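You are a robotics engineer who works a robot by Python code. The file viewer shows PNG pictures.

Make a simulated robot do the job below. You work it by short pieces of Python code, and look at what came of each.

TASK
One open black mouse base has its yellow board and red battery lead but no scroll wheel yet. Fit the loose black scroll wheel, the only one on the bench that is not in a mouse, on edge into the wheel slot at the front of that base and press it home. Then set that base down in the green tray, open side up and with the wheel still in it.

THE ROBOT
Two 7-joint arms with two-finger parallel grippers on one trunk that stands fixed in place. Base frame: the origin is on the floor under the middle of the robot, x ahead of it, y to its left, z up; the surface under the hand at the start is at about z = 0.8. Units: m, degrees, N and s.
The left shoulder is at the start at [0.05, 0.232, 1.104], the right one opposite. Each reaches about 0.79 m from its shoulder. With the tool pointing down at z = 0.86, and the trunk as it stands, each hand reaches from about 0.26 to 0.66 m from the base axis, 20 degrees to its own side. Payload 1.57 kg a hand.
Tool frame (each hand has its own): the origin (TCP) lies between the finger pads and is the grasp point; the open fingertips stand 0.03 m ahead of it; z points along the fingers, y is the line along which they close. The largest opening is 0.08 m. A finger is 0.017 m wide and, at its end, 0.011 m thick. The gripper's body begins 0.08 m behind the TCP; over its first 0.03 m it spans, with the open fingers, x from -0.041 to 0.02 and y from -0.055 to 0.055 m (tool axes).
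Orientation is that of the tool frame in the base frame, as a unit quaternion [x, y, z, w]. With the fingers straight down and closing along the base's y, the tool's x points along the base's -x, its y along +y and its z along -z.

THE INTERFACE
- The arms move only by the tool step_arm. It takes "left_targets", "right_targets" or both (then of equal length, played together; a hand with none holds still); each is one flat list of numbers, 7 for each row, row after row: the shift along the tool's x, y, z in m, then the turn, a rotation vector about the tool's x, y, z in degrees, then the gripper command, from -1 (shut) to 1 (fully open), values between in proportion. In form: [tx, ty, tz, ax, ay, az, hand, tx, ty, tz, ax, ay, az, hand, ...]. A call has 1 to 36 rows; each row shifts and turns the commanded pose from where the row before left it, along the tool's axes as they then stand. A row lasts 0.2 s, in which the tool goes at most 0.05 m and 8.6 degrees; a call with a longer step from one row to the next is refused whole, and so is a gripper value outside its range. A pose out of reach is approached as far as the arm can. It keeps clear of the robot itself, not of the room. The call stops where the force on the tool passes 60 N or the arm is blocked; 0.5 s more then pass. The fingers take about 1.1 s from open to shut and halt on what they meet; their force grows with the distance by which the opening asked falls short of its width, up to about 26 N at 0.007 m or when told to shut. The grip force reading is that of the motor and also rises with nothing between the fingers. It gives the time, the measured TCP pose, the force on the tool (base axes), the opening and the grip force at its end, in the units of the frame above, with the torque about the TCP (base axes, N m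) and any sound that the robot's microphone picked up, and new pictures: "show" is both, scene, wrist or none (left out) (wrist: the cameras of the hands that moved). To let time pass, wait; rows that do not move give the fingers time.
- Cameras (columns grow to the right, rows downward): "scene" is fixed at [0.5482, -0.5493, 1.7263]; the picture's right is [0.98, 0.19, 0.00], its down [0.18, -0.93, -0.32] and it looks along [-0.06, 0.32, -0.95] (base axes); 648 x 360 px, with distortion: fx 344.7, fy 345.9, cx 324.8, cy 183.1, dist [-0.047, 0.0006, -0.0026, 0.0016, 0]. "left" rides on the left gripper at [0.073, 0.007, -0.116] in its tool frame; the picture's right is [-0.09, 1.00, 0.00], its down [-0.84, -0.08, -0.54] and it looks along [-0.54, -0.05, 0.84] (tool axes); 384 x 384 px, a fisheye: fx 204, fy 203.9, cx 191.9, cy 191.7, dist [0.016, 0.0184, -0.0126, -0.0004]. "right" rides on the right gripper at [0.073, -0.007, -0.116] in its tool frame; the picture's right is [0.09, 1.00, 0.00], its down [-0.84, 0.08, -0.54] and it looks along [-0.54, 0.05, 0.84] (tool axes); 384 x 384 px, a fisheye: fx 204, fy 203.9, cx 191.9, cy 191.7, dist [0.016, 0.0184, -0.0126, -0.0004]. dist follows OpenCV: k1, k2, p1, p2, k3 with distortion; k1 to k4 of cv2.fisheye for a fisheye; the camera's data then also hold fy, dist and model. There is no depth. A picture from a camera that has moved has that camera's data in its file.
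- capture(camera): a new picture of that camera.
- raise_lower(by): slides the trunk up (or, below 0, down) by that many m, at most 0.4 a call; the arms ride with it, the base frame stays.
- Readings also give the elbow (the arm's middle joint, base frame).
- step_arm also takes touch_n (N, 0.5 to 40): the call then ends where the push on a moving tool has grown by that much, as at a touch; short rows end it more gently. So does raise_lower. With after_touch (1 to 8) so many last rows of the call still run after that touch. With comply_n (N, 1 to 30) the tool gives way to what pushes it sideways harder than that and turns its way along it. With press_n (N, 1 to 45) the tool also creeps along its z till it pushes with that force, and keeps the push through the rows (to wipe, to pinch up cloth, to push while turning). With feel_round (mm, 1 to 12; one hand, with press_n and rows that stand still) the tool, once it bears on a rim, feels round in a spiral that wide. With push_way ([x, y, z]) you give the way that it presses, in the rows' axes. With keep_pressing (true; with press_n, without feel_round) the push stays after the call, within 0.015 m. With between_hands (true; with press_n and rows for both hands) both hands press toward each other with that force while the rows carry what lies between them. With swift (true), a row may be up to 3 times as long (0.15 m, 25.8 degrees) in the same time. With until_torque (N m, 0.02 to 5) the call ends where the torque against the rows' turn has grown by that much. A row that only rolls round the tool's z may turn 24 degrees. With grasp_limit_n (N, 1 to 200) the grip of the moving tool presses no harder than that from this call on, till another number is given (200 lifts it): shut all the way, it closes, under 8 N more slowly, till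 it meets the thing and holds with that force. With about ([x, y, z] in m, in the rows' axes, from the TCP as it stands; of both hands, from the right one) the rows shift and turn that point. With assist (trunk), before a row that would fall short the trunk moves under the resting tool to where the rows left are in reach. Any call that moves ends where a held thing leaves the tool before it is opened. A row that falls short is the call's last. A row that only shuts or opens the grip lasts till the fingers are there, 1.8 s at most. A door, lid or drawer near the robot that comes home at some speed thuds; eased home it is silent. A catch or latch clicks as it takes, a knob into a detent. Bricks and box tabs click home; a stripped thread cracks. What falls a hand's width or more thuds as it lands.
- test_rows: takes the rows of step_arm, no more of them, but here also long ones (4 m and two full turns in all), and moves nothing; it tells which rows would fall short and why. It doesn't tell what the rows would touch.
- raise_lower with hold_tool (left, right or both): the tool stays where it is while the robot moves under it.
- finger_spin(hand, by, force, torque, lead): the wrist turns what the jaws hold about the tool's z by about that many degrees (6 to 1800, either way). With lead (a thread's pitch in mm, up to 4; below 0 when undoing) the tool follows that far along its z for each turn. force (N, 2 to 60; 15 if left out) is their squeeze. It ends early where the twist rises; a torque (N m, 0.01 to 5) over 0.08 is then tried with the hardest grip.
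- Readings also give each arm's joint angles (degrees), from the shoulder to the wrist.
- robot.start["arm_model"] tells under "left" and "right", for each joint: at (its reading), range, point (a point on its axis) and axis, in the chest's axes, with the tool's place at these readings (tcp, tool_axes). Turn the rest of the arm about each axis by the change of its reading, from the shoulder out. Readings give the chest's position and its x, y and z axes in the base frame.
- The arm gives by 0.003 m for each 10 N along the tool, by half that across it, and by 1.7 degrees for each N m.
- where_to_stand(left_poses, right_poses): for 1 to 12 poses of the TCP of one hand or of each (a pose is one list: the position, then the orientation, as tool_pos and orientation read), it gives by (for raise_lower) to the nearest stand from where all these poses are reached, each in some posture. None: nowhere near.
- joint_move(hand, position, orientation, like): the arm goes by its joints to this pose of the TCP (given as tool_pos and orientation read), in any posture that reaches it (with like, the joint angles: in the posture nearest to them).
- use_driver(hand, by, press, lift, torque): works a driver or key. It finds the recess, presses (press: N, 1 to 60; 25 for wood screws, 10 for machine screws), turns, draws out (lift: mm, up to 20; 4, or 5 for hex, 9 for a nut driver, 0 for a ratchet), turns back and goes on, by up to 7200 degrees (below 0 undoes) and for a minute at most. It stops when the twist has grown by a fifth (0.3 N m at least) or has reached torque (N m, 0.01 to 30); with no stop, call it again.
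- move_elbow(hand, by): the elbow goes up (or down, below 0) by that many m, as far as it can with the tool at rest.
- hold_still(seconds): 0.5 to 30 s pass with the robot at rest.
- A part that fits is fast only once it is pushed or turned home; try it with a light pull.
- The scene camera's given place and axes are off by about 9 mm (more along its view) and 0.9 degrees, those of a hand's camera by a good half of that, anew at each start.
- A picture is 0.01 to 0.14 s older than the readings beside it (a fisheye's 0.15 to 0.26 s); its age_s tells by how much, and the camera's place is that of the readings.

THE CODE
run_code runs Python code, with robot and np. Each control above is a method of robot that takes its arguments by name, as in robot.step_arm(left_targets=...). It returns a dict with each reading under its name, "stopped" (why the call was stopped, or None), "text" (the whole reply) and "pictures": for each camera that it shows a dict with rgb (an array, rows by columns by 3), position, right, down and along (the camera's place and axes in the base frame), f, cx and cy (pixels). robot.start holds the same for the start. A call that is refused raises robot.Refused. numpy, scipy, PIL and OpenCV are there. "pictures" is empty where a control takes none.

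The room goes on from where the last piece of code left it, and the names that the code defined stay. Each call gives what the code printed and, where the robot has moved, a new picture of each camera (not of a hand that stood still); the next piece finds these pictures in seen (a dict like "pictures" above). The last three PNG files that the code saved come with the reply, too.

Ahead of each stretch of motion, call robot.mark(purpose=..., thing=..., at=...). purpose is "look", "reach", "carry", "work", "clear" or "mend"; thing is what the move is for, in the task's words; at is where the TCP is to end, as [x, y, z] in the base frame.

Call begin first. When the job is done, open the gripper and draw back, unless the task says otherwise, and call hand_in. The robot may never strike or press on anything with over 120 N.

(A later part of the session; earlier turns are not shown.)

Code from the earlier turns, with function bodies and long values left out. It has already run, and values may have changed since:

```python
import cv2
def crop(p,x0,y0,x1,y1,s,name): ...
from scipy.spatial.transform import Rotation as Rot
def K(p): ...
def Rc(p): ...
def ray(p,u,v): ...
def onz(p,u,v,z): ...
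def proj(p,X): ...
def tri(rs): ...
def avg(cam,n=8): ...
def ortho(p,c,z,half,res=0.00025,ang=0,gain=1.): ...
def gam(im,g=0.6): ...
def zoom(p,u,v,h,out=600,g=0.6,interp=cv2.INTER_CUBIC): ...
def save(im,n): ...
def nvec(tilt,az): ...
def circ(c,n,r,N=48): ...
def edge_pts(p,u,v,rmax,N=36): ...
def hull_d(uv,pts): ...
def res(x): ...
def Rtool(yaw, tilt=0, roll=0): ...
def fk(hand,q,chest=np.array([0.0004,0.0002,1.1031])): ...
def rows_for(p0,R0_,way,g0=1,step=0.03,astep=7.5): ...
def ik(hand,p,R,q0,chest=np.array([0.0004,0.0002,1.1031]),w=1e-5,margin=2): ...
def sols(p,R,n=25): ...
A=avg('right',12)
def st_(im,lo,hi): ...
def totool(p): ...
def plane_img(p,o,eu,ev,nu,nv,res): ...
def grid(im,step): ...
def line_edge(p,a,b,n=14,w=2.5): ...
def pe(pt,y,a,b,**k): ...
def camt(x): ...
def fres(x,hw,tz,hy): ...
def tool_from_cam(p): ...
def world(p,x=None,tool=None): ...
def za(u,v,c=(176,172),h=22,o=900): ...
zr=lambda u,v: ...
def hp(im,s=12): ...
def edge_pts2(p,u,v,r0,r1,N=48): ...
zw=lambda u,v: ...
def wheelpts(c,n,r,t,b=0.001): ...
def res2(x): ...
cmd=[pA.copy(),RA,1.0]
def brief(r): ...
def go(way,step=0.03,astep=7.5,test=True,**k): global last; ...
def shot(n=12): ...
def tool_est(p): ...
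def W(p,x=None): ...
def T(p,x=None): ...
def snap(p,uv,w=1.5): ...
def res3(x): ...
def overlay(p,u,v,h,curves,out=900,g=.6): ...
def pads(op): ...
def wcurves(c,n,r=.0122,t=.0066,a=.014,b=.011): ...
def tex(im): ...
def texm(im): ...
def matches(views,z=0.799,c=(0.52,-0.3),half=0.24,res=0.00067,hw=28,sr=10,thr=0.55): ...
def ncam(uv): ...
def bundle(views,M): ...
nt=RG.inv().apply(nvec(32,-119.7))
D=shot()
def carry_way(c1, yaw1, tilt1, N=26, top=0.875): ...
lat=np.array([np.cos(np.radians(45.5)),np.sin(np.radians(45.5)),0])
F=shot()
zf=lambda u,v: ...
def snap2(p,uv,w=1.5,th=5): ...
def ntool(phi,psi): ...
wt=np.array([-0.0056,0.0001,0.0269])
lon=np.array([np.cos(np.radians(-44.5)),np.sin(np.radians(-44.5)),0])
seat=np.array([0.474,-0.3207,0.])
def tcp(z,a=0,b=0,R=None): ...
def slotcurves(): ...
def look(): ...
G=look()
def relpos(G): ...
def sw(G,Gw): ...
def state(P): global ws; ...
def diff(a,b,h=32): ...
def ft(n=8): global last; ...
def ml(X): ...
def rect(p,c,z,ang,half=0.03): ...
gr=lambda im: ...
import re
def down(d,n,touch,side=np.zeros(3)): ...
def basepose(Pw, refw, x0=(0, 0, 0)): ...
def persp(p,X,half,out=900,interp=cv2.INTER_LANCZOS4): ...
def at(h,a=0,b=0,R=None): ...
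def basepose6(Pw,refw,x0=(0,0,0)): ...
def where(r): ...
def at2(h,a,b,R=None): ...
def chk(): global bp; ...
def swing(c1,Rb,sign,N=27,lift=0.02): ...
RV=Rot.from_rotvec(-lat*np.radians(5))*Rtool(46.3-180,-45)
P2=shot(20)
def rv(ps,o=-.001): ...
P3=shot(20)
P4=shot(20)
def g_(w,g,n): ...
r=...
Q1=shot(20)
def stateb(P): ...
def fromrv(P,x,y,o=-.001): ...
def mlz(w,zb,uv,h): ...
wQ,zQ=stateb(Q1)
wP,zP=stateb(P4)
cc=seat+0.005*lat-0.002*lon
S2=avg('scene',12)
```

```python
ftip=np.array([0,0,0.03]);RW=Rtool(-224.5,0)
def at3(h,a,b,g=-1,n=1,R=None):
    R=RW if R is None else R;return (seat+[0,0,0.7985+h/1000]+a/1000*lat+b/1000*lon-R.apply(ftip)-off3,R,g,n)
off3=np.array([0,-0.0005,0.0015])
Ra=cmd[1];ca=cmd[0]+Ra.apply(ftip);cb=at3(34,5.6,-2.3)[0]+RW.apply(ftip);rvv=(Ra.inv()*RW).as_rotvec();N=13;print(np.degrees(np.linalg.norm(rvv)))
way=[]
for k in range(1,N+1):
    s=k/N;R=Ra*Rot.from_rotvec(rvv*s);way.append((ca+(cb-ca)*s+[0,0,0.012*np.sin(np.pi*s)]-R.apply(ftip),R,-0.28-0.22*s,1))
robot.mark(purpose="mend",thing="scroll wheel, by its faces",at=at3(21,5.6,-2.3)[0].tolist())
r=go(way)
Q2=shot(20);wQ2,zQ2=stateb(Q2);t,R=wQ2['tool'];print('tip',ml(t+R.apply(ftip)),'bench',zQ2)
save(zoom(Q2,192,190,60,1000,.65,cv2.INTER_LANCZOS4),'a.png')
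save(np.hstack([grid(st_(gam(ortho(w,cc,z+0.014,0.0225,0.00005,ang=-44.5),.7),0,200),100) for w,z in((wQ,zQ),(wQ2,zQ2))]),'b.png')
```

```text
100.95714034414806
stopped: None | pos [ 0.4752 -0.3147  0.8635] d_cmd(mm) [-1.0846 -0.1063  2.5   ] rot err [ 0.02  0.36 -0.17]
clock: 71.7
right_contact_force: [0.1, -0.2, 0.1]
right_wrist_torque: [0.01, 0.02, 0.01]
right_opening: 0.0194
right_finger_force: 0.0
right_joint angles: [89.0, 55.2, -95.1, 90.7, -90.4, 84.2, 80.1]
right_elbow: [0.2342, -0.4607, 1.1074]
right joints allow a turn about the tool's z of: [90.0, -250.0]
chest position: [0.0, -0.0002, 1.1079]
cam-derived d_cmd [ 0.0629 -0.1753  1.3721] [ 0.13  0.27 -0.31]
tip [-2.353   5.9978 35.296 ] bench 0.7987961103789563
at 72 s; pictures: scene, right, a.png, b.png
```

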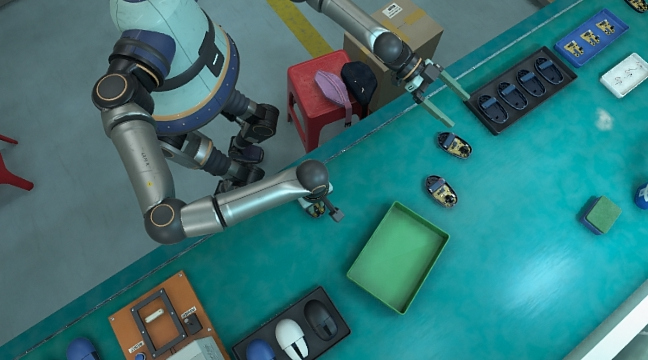

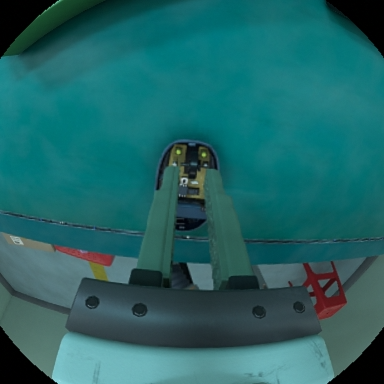

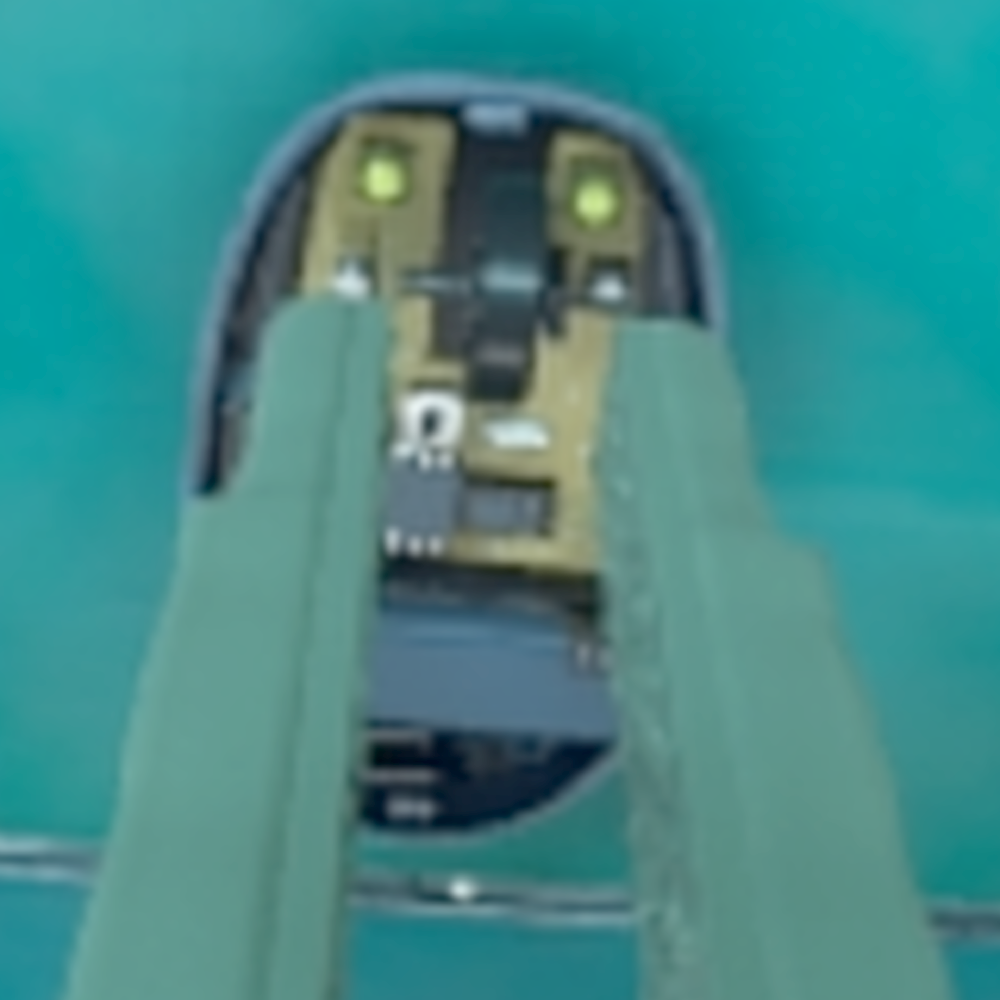

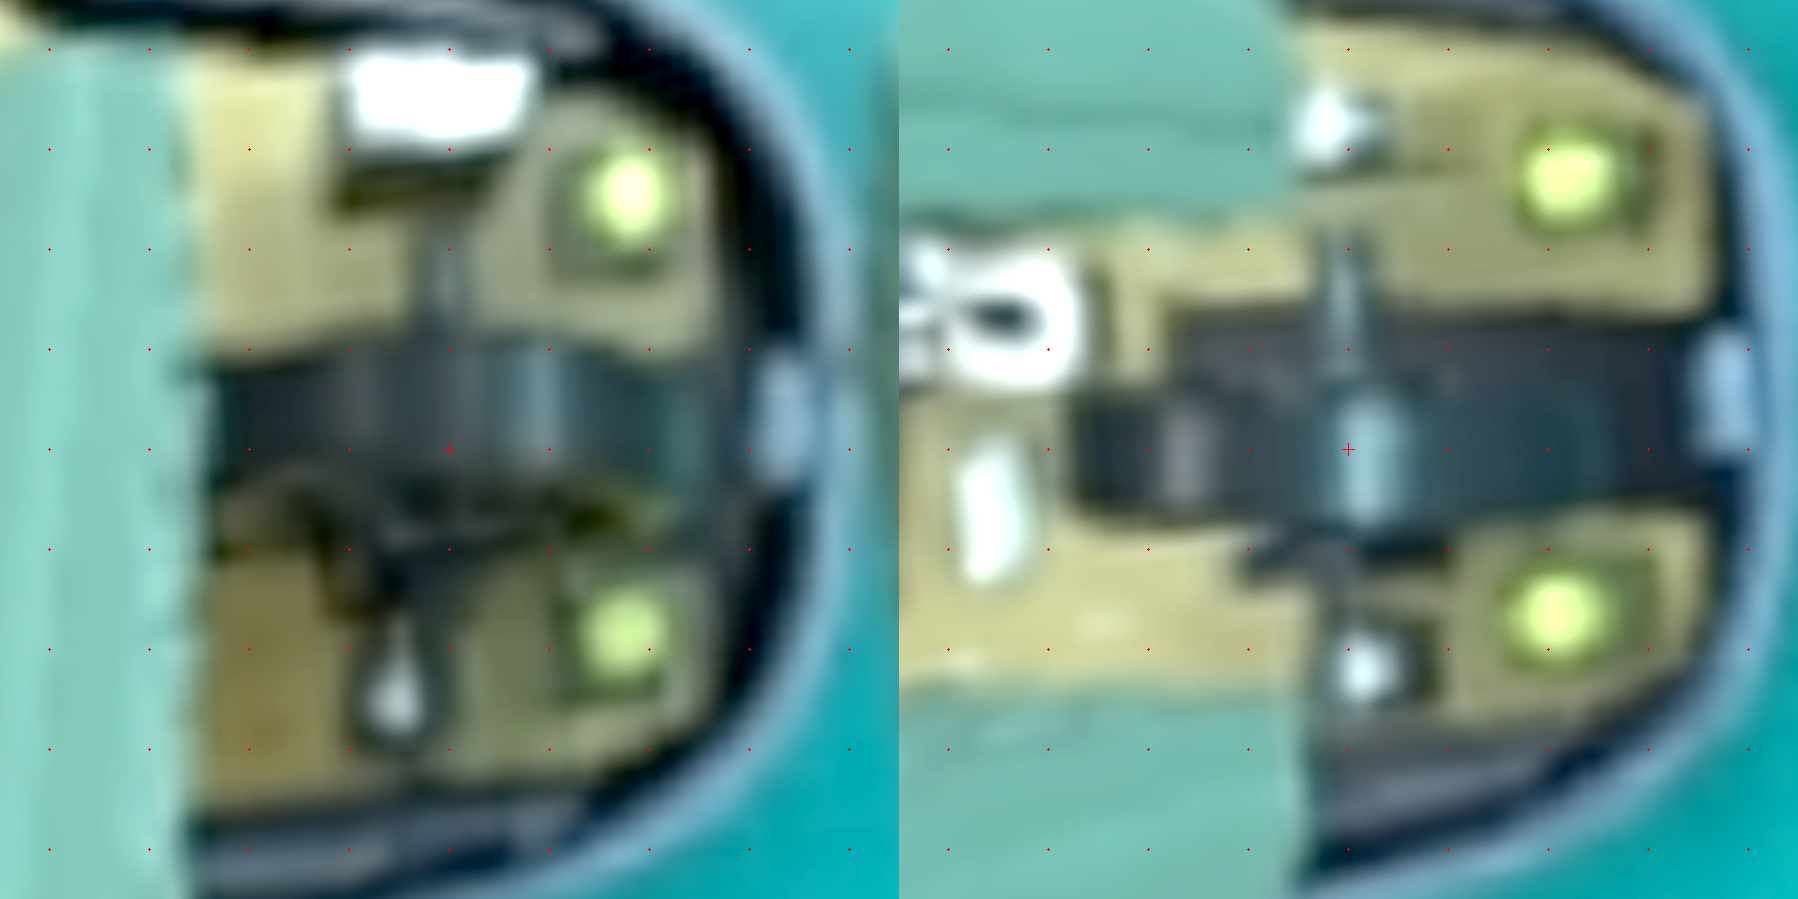

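```python
r=go([at3(26,4.8,-2.3,-0.55,1),at3(21.2,4.8,-2.3,-0.55,2)],touch_n=4)
if not r['stopped']:
    r=go([at3(21.2,4.8,-2.3,-1,1),at3(21.2,4.8,-2.3,-1,2)],grasp_limit_n=24)
def tipstate(P):
    w,zb=stateb(P);t,R=w['tool'];m=ml(t+R.apply(ftip));print('tip lon,lat',m[:2],'h',m[2]+797.5-zb*1000);return w,zb
Q3=shot(20);wQ3,zQ3=tipstate(Q3)
def ov(L,h=0.0116): save(np.hstack([grid(st_(gam(ortho(w,cc+0.005*lon,z+h,0.0225,0.00005,ang=-44.5),.7),0,200),100) for w,z in L]),'b.png')
ov(((wQ2,zQ2),(wQ3,zQ3)))
```

```text
stopped: None | pos [ 0.4762 -0.3148  0.8496] d_cmd(mm) [0.4761 0.3643 1.4   ] rot err [0.09 0.21 0.09]
clock: 72.7
right_contact_force: [-0.3, 0.6, 0.2]
right_wrist_torque: [0.0, -0.02, 0.01]
right_opening: 0.0194
right_finger_force: 0.2
right_joint angles: [87.4, 55.2, -95.6, 90.3, -91.4, 82.5, 79.8]
right_elbow: [0.2347, -0.4643, 1.0982]
right joints allow a turn about the tool's z of: [90.0, -250.0]
chest position: [0.0, -0.0002, 1.1079]
stopped: None | pos [ 0.4763 -0.3152  0.8497] d_cmd(mm) [ 0.5761 -0.0357  1.5   ] rot err [0.04 0.11 0.09]
clock: 73.7
right_contact_force: [1.0, 0.3, 0.6]
right_mean force: [0.11, -0.06, -0.1]
right_wrist_torque: [-0.03, -0.01, -0.01]
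right_opening: 0.0058
right_finger_force: 26.0
right_joint angles: [87.4, 55.2, -95.5, 90.3, -91.4, 82.5, 79.8]
right_elbow: [0.2347, -0.4643, 1.0982]
right joints allow a turn about the tool's z of: [90.0, -250.0]
chest position: [0.0, -0.0002, 1.1079]
cam-derived d_cmd [ 1.3445 -1.5739  0.6456] [ 0.09  0.07 -0.22]
tip lon,lat [-1.3345  5.0514] h 20.244496879407848
at 74 s; pictures: scene, right, b.png
```

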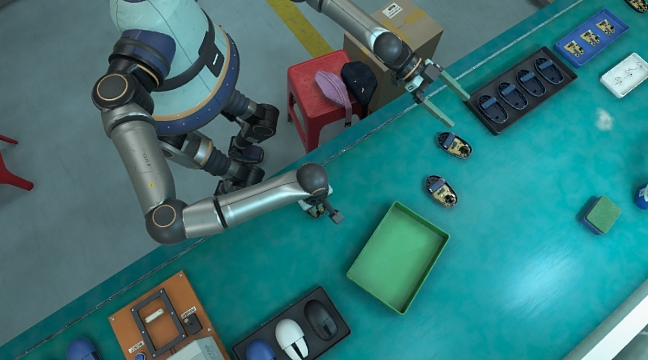

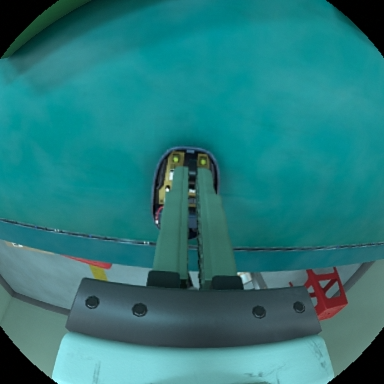

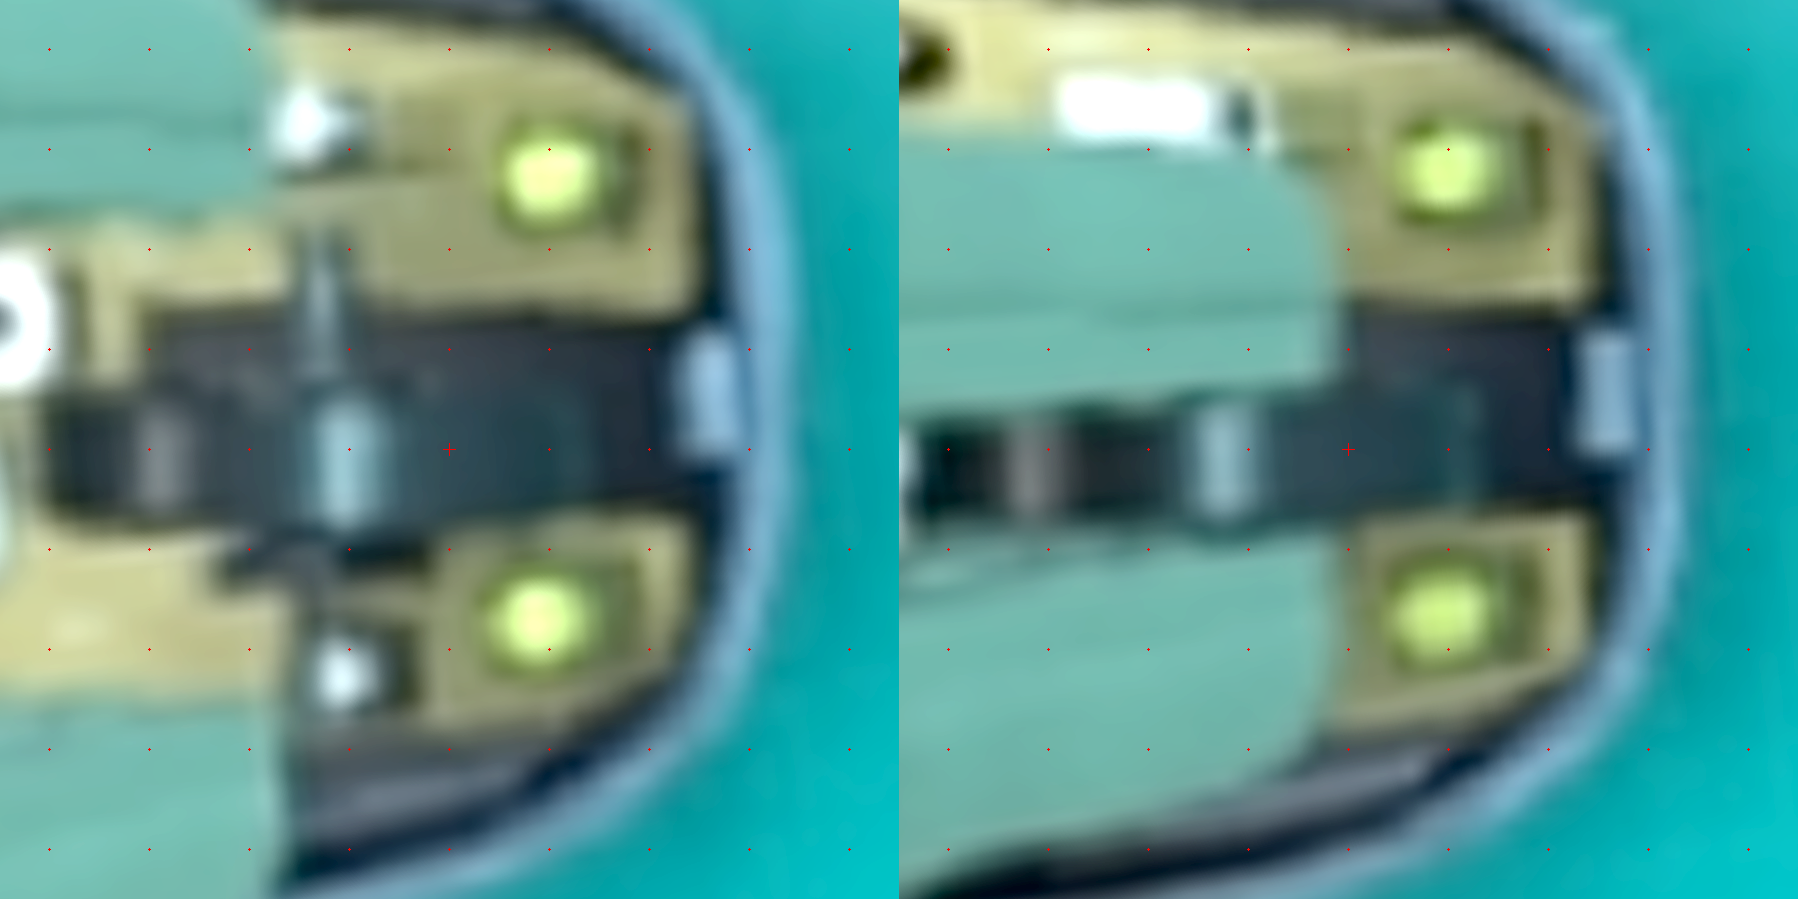

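```python
robot.mark(purpose="mend",thing="scroll wheel into the wheel slot",at=at3(21,6.8,-3.5)[0].tolist())
r=go([at3(27,4.8,-2.3,-1,1),at3(35,5.8,-2.9,-1,2),at3(35,6.5,-3.5,-1,1),at3(29,6.5,-3.5,-1,2)])
Q4=shot(20);wQ4,zQ4=tipstate(Q4);ov(((wQ3,zQ3),(wQ4,zQ4)))
```

```text
stopped: None | pos [ 0.4755 -0.3144  0.8575] d_cmd(mm) [-0.5595 -1.2893  1.5   ] rot err [0.09 0.21 0.09]
clock: 75.2
right_contact_force: [0.2, -0.2, 0.5]
right_wrist_torque: [-0.03, -0.01, 0.01]
right_opening: 0.0058
right_finger_force: 26.2
right_joint angles: [89.7, 55.1, -97.0, 90.6, -90.1, 82.9, 80.0]
right_elbow: [0.2345, -0.4618, 1.1019]
right joints allow a turn about the tool's z of: [90.0, -250.0]
chest position: [-0.0013, 0.0014, 1.1074]
cam-derived d_cmd [-0.2571  0.0401  0.365 ] [ 0.09  0.09 -0.18]
tip lon,lat [-2.603   6.3768] h 29.527290367439946
at 75 s; pictures: scene, right, b.png
```

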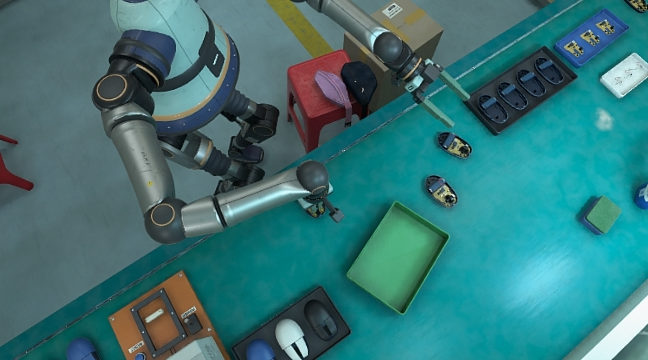

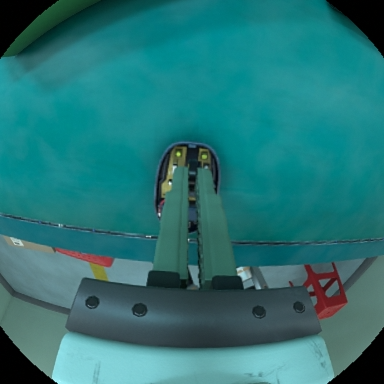

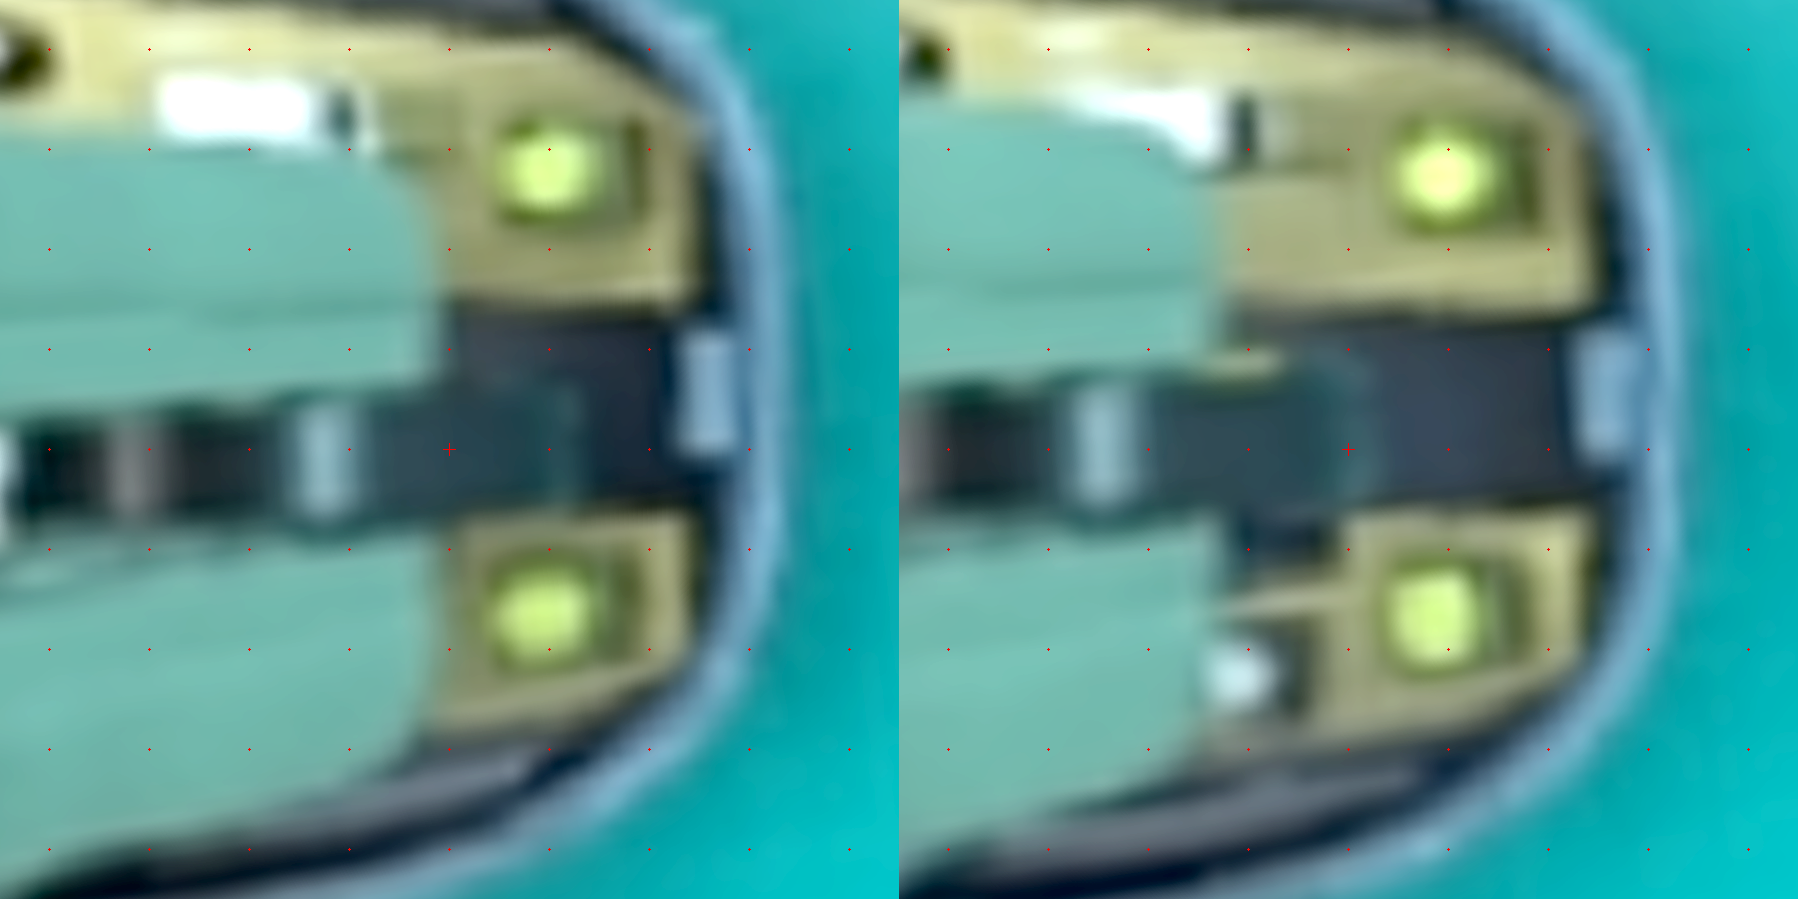

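```python
robot.mark(purpose="work",thing="scroll wheel into the wheel slot",at=at3(20,7.1,-3.5)[0].tolist())
r=go([at3(26,6.9,-3.55,-1,1),at3(17,7.15,-3.55,-1,9)],touch_n=3.5)
Q5=shot(20)
if r['stopped']:
    k=int(re.search(r'row (\d+)',r['stopped']).group(1));cmd[0]=at3(26-(k-1)+1.7,7.1,-3.55)[0];Q5['cmd']=(cmd[0].copy(),RW)
wQ5,zQ5=tipstate(Q5);ov(((wQ3,zQ3),(wQ5,zQ5)))
```

```text
stopped: stopped in row 9 (right hand): the force on the tool changed by as much as was asked; the commanded pose now lies on the row's line, as far along as the tool got | pos [ 0.4731 -0.3141  0.8491] d_cmd(mm) [-3.3795 -1.488   5.1   ] rot err [0.09 0.21 0.09]
clock: 77.6
right_contact_force: [0.9, -0.6, -0.3]
right_wrist_torque: [-0.01, 0.01, 0.0]
right_opening: 0.0058
right_finger_force: 25.8
right_joint angles: [88.8, 55.0, -97.2, 90.6, -90.7, 81.9, 80.2]
right_elbow: [0.2329, -0.4606, 1.099]
right joints allow a turn about the tool's z of: [90.0, -250.0]
chest position: [-0.0013, 0.0014, 1.1074]
stopped in row 9 (right hand): the force on the tool changed by as much as was asked; the commanded pose now lies on the row's line, as far along as the tool got
cam-derived d_cmd [-0.5339 -1.1598  4.4103] [ 0.07  0.25 -0.02]
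tip lon,lat [-3.3829  6.2483] h 20.17865861968869
at 78 s; pictures: scene, right, b.png
```

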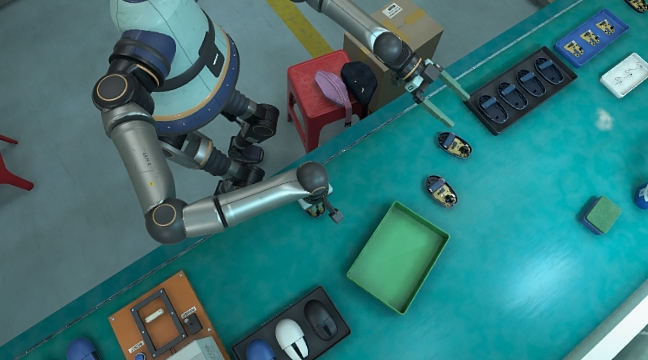

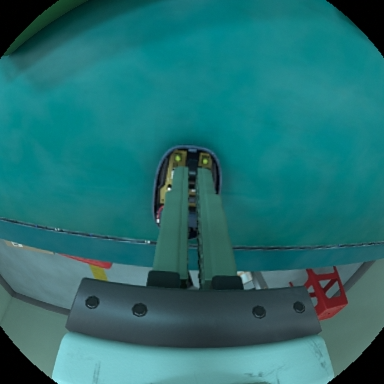

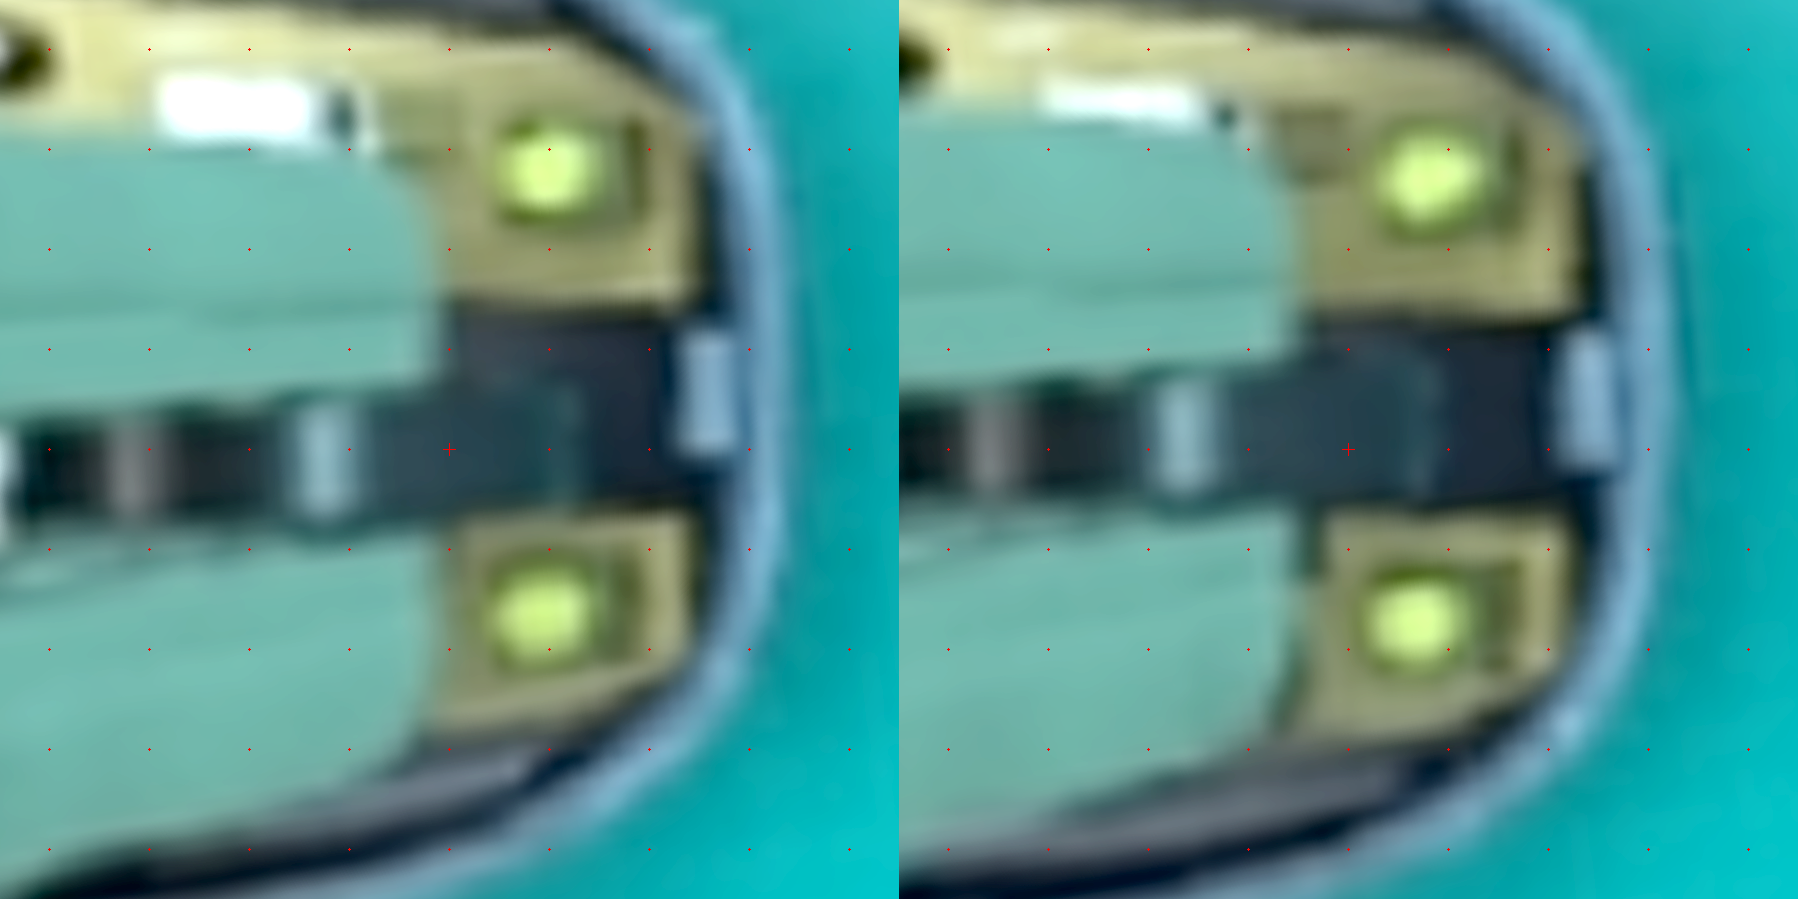

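```python
robot.mark(purpose="work",thing="press the scroll wheel home",at=(cmd[0]+0.0007*lat).tolist())
pT=cmd[0]+0.0007*lat
r=go([(pT+[0,0,0.0006],RW,-1,2),(pT+[0,0,-0.0042],RW,-1,5),(pT+[0,0,-0.0042],RW,-1,4)])
Q6=shot(20);wQ6,zQ6=tipstate(Q6);ov(((wQ5,zQ5),(wQ6,zQ6)));diff(Q5,Q6,36)
```

```text
stopped: None | pos [ 0.4759 -0.3137  0.8504] d_cmd(mm) [-1.0351 -1.5516  7.9   ] rot err [-0.06  0.15 -0.06]
clock: 79.8
right_contact_force: [-1.8, -2.0, 6.2]
right_mean force: [-1.61, -1.05, 7.47]
right_wrist_torque: [-0.07, 0.07, 0.0]
right_opening: 0.0058
right_finger_force: 26.7
right_joint angles: [88.6, 54.8, -97.2, 90.2, -90.7, 81.9, 80.1]
right_elbow: [0.2355, -0.4615, 1.0988]
right joints allow a turn about the tool's z of: [90.0, -250.0]
chest position: [-0.0003, -0.0005, 1.1062]
cam-derived d_cmd [-0.3382 -1.882   6.893 ] [ 0.1   0.12 -0.11]
tip lon,lat [-2.8971  6.9136] h 19.920061406315085
at 80 s; pictures: scene, b.png, a.png
```

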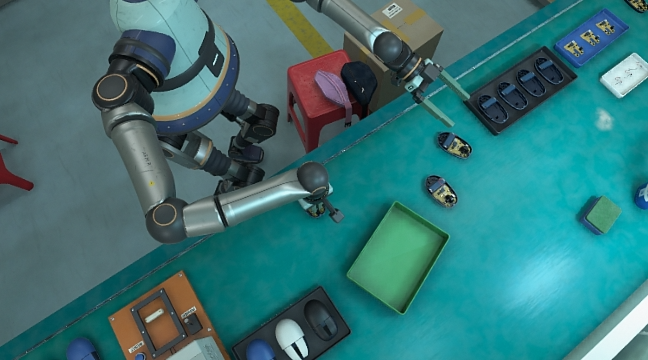

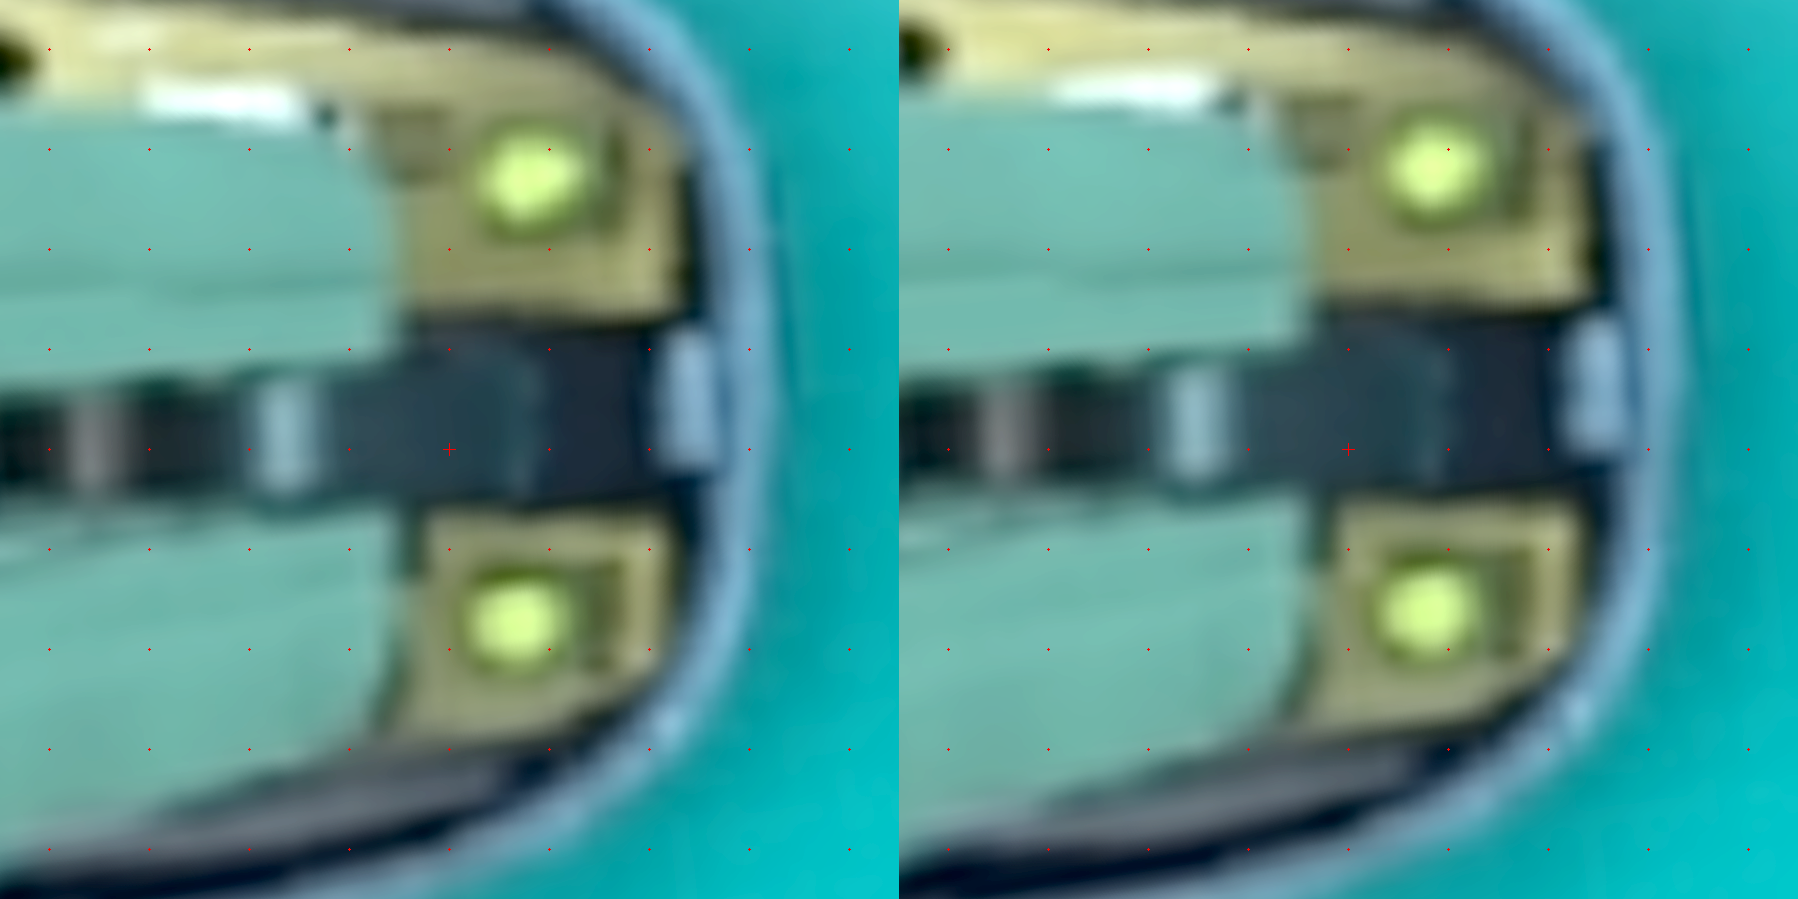

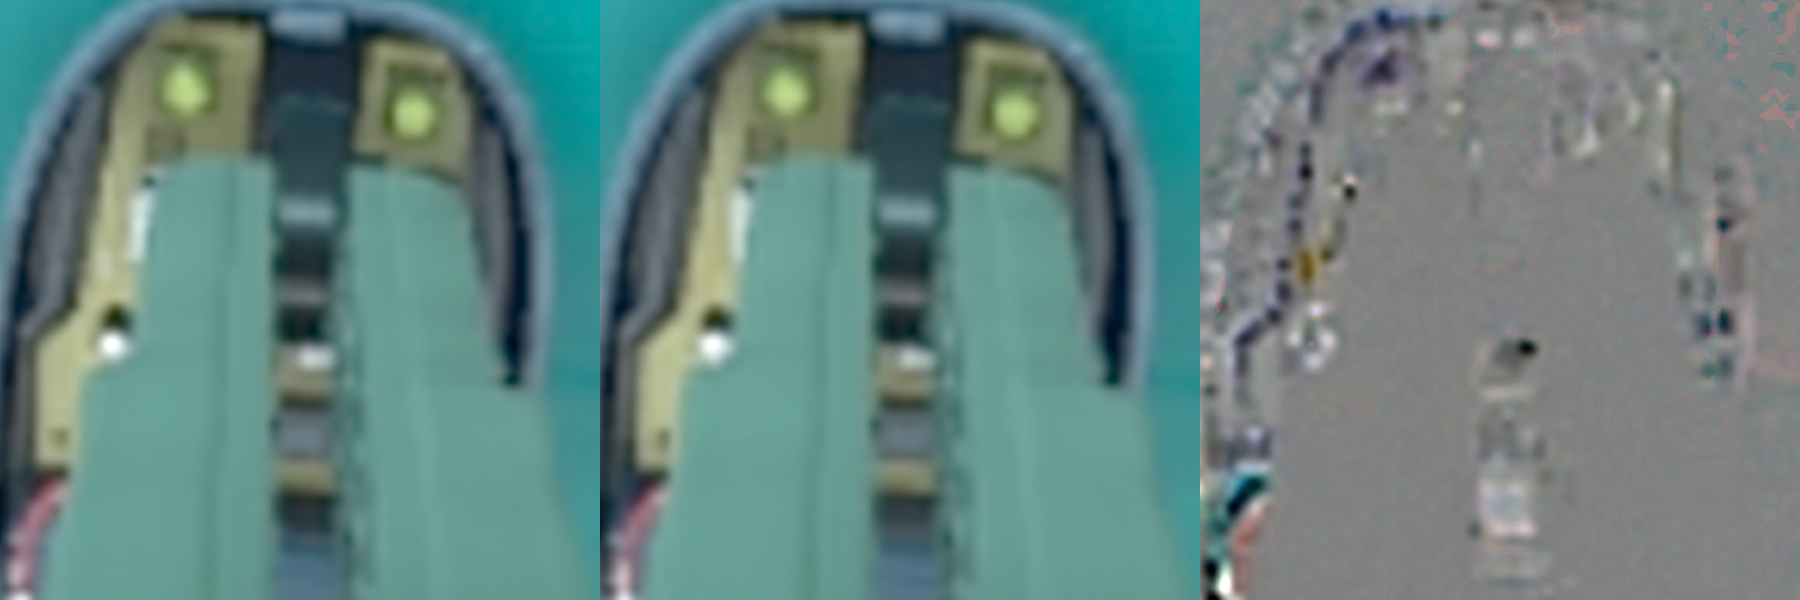

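```python
pP=pT+[0,0,-0.0102]-0.0012*lat
r=go([(pP,RW,-1,5),(pP,RW,-1,4)])
Q7=shot(20);wQ7,zQ7=tipstate(Q7);diff(Q6,Q7,36)
```

```text
stopped: None | pos [ 0.476  -0.3135  0.8503] d_cmd(mm) [-0.094  -0.4957 13.8   ] rot err [-0.11  0.04 -0.17]
clock: 82.0
right_contact_force: [-5.0, -2.4, 21.5]
right_mean force: [-4.52, -2.28, 21.0]
right_wrist_torque: [-0.18, 0.21, -0.02]
right_opening: 0.0058
right_finger_force: 26.2
right_joint angles: [88.5, 54.6, -97.1, 90.0, -90.9, 81.9, 80.1]
right_elbow: [0.2376, -0.4616, 1.103]
right joints allow a turn about the tool's z of: [90.0, -250.0]
chest position: [-0.0009, 0.0011, 1.1076]
cam-derived d_cmd [ 0.6192 -0.7819 12.7843] [-0.05  0.02 -0.15]
tip lon,lat [-2.848   6.9698] h 19.869047164990775
at 82 s; pictures: scene, a.png
```

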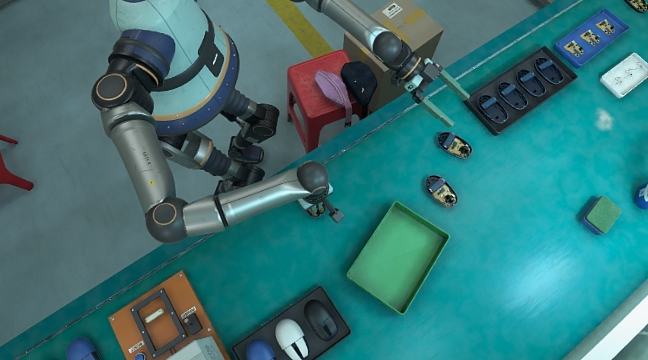

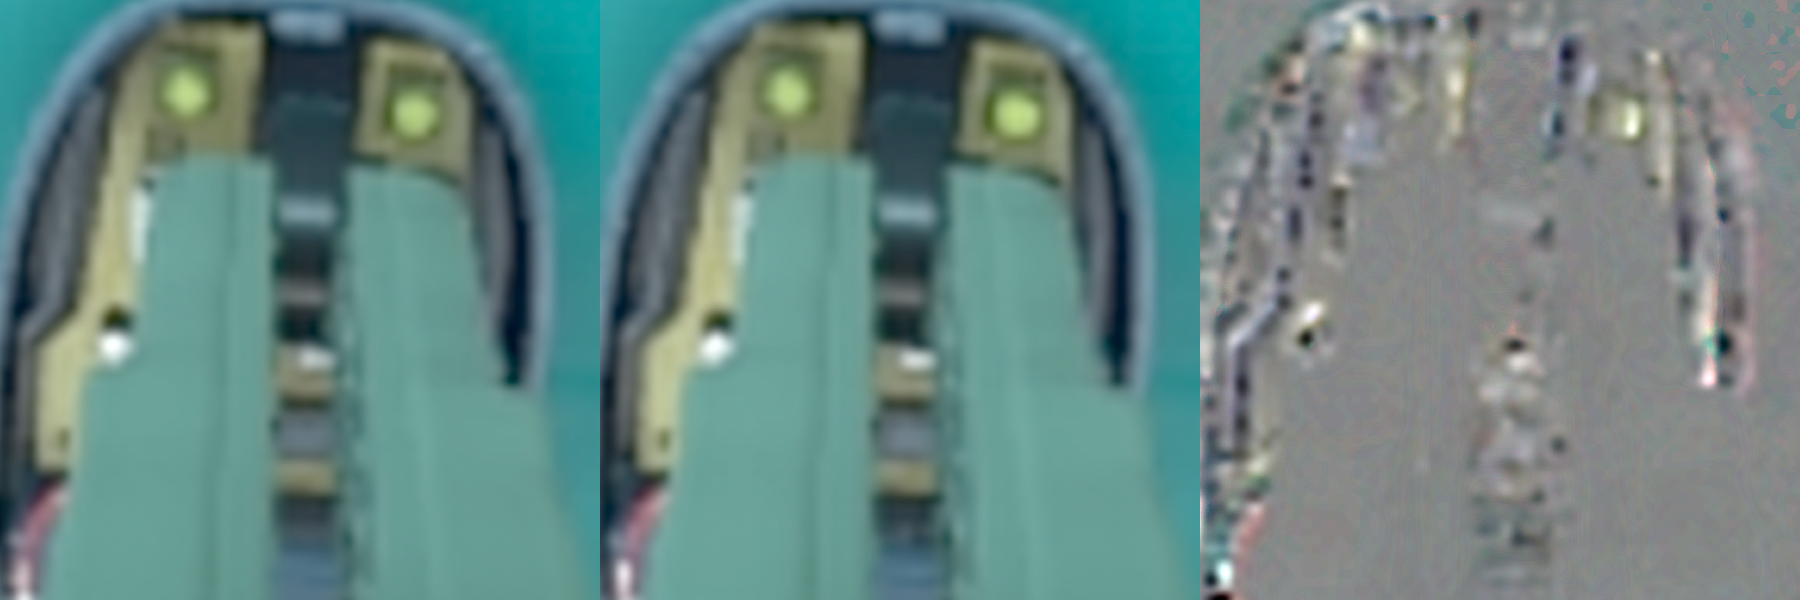

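```python
pU=pT+[0,0,0.0018]
robot.mark(purpose="work",thing="check the scroll wheel with a light pull",at=pU.tolist())
r=go([(pT+[0,0,-0.001],RW,-1,3),(pU,RW,-1,4),(pU,RW,-1,4)])
Q8=shot(20);wQ8,zQ8=tipstate(Q8);diff(Q6,Q8,50);ov(((wQ6,zQ6),(wQ8,zQ8)))
```

```text
stopped: None | pos [ 0.4753 -0.3136  0.8527] d_cmd(mm) [-1.6351 -1.4516  4.2   ] rot err [ 0.09  0.21 -0.06]
clock: 84.3
right_contact_force: [1.6, 0.7, -0.2]
right_mean force: [0.06, 0.17, -0.07]
right_wrist_torque: [0.01, -0.06, 0.02]
right_opening: 0.0058
right_finger_force: 25.5
right_joint angles: [88.8, 54.8, -96.8, 90.5, -90.7, 82.3, 80.3]
right_elbow: [0.2365, -0.4598, 1.1001]
right joints allow a turn about the tool's z of: [90.0, -250.0]
chest position: [-0.0002, -0.0002, 1.1076]
cam-derived d_cmd [-0.4451 -0.4923  2.8617] [ 0.03  0.14 -0.05]
tip lon,lat [-3.6041  7.4255] h 22.38772432894916
at 84 s; pictures: scene, a.png, b.png
```

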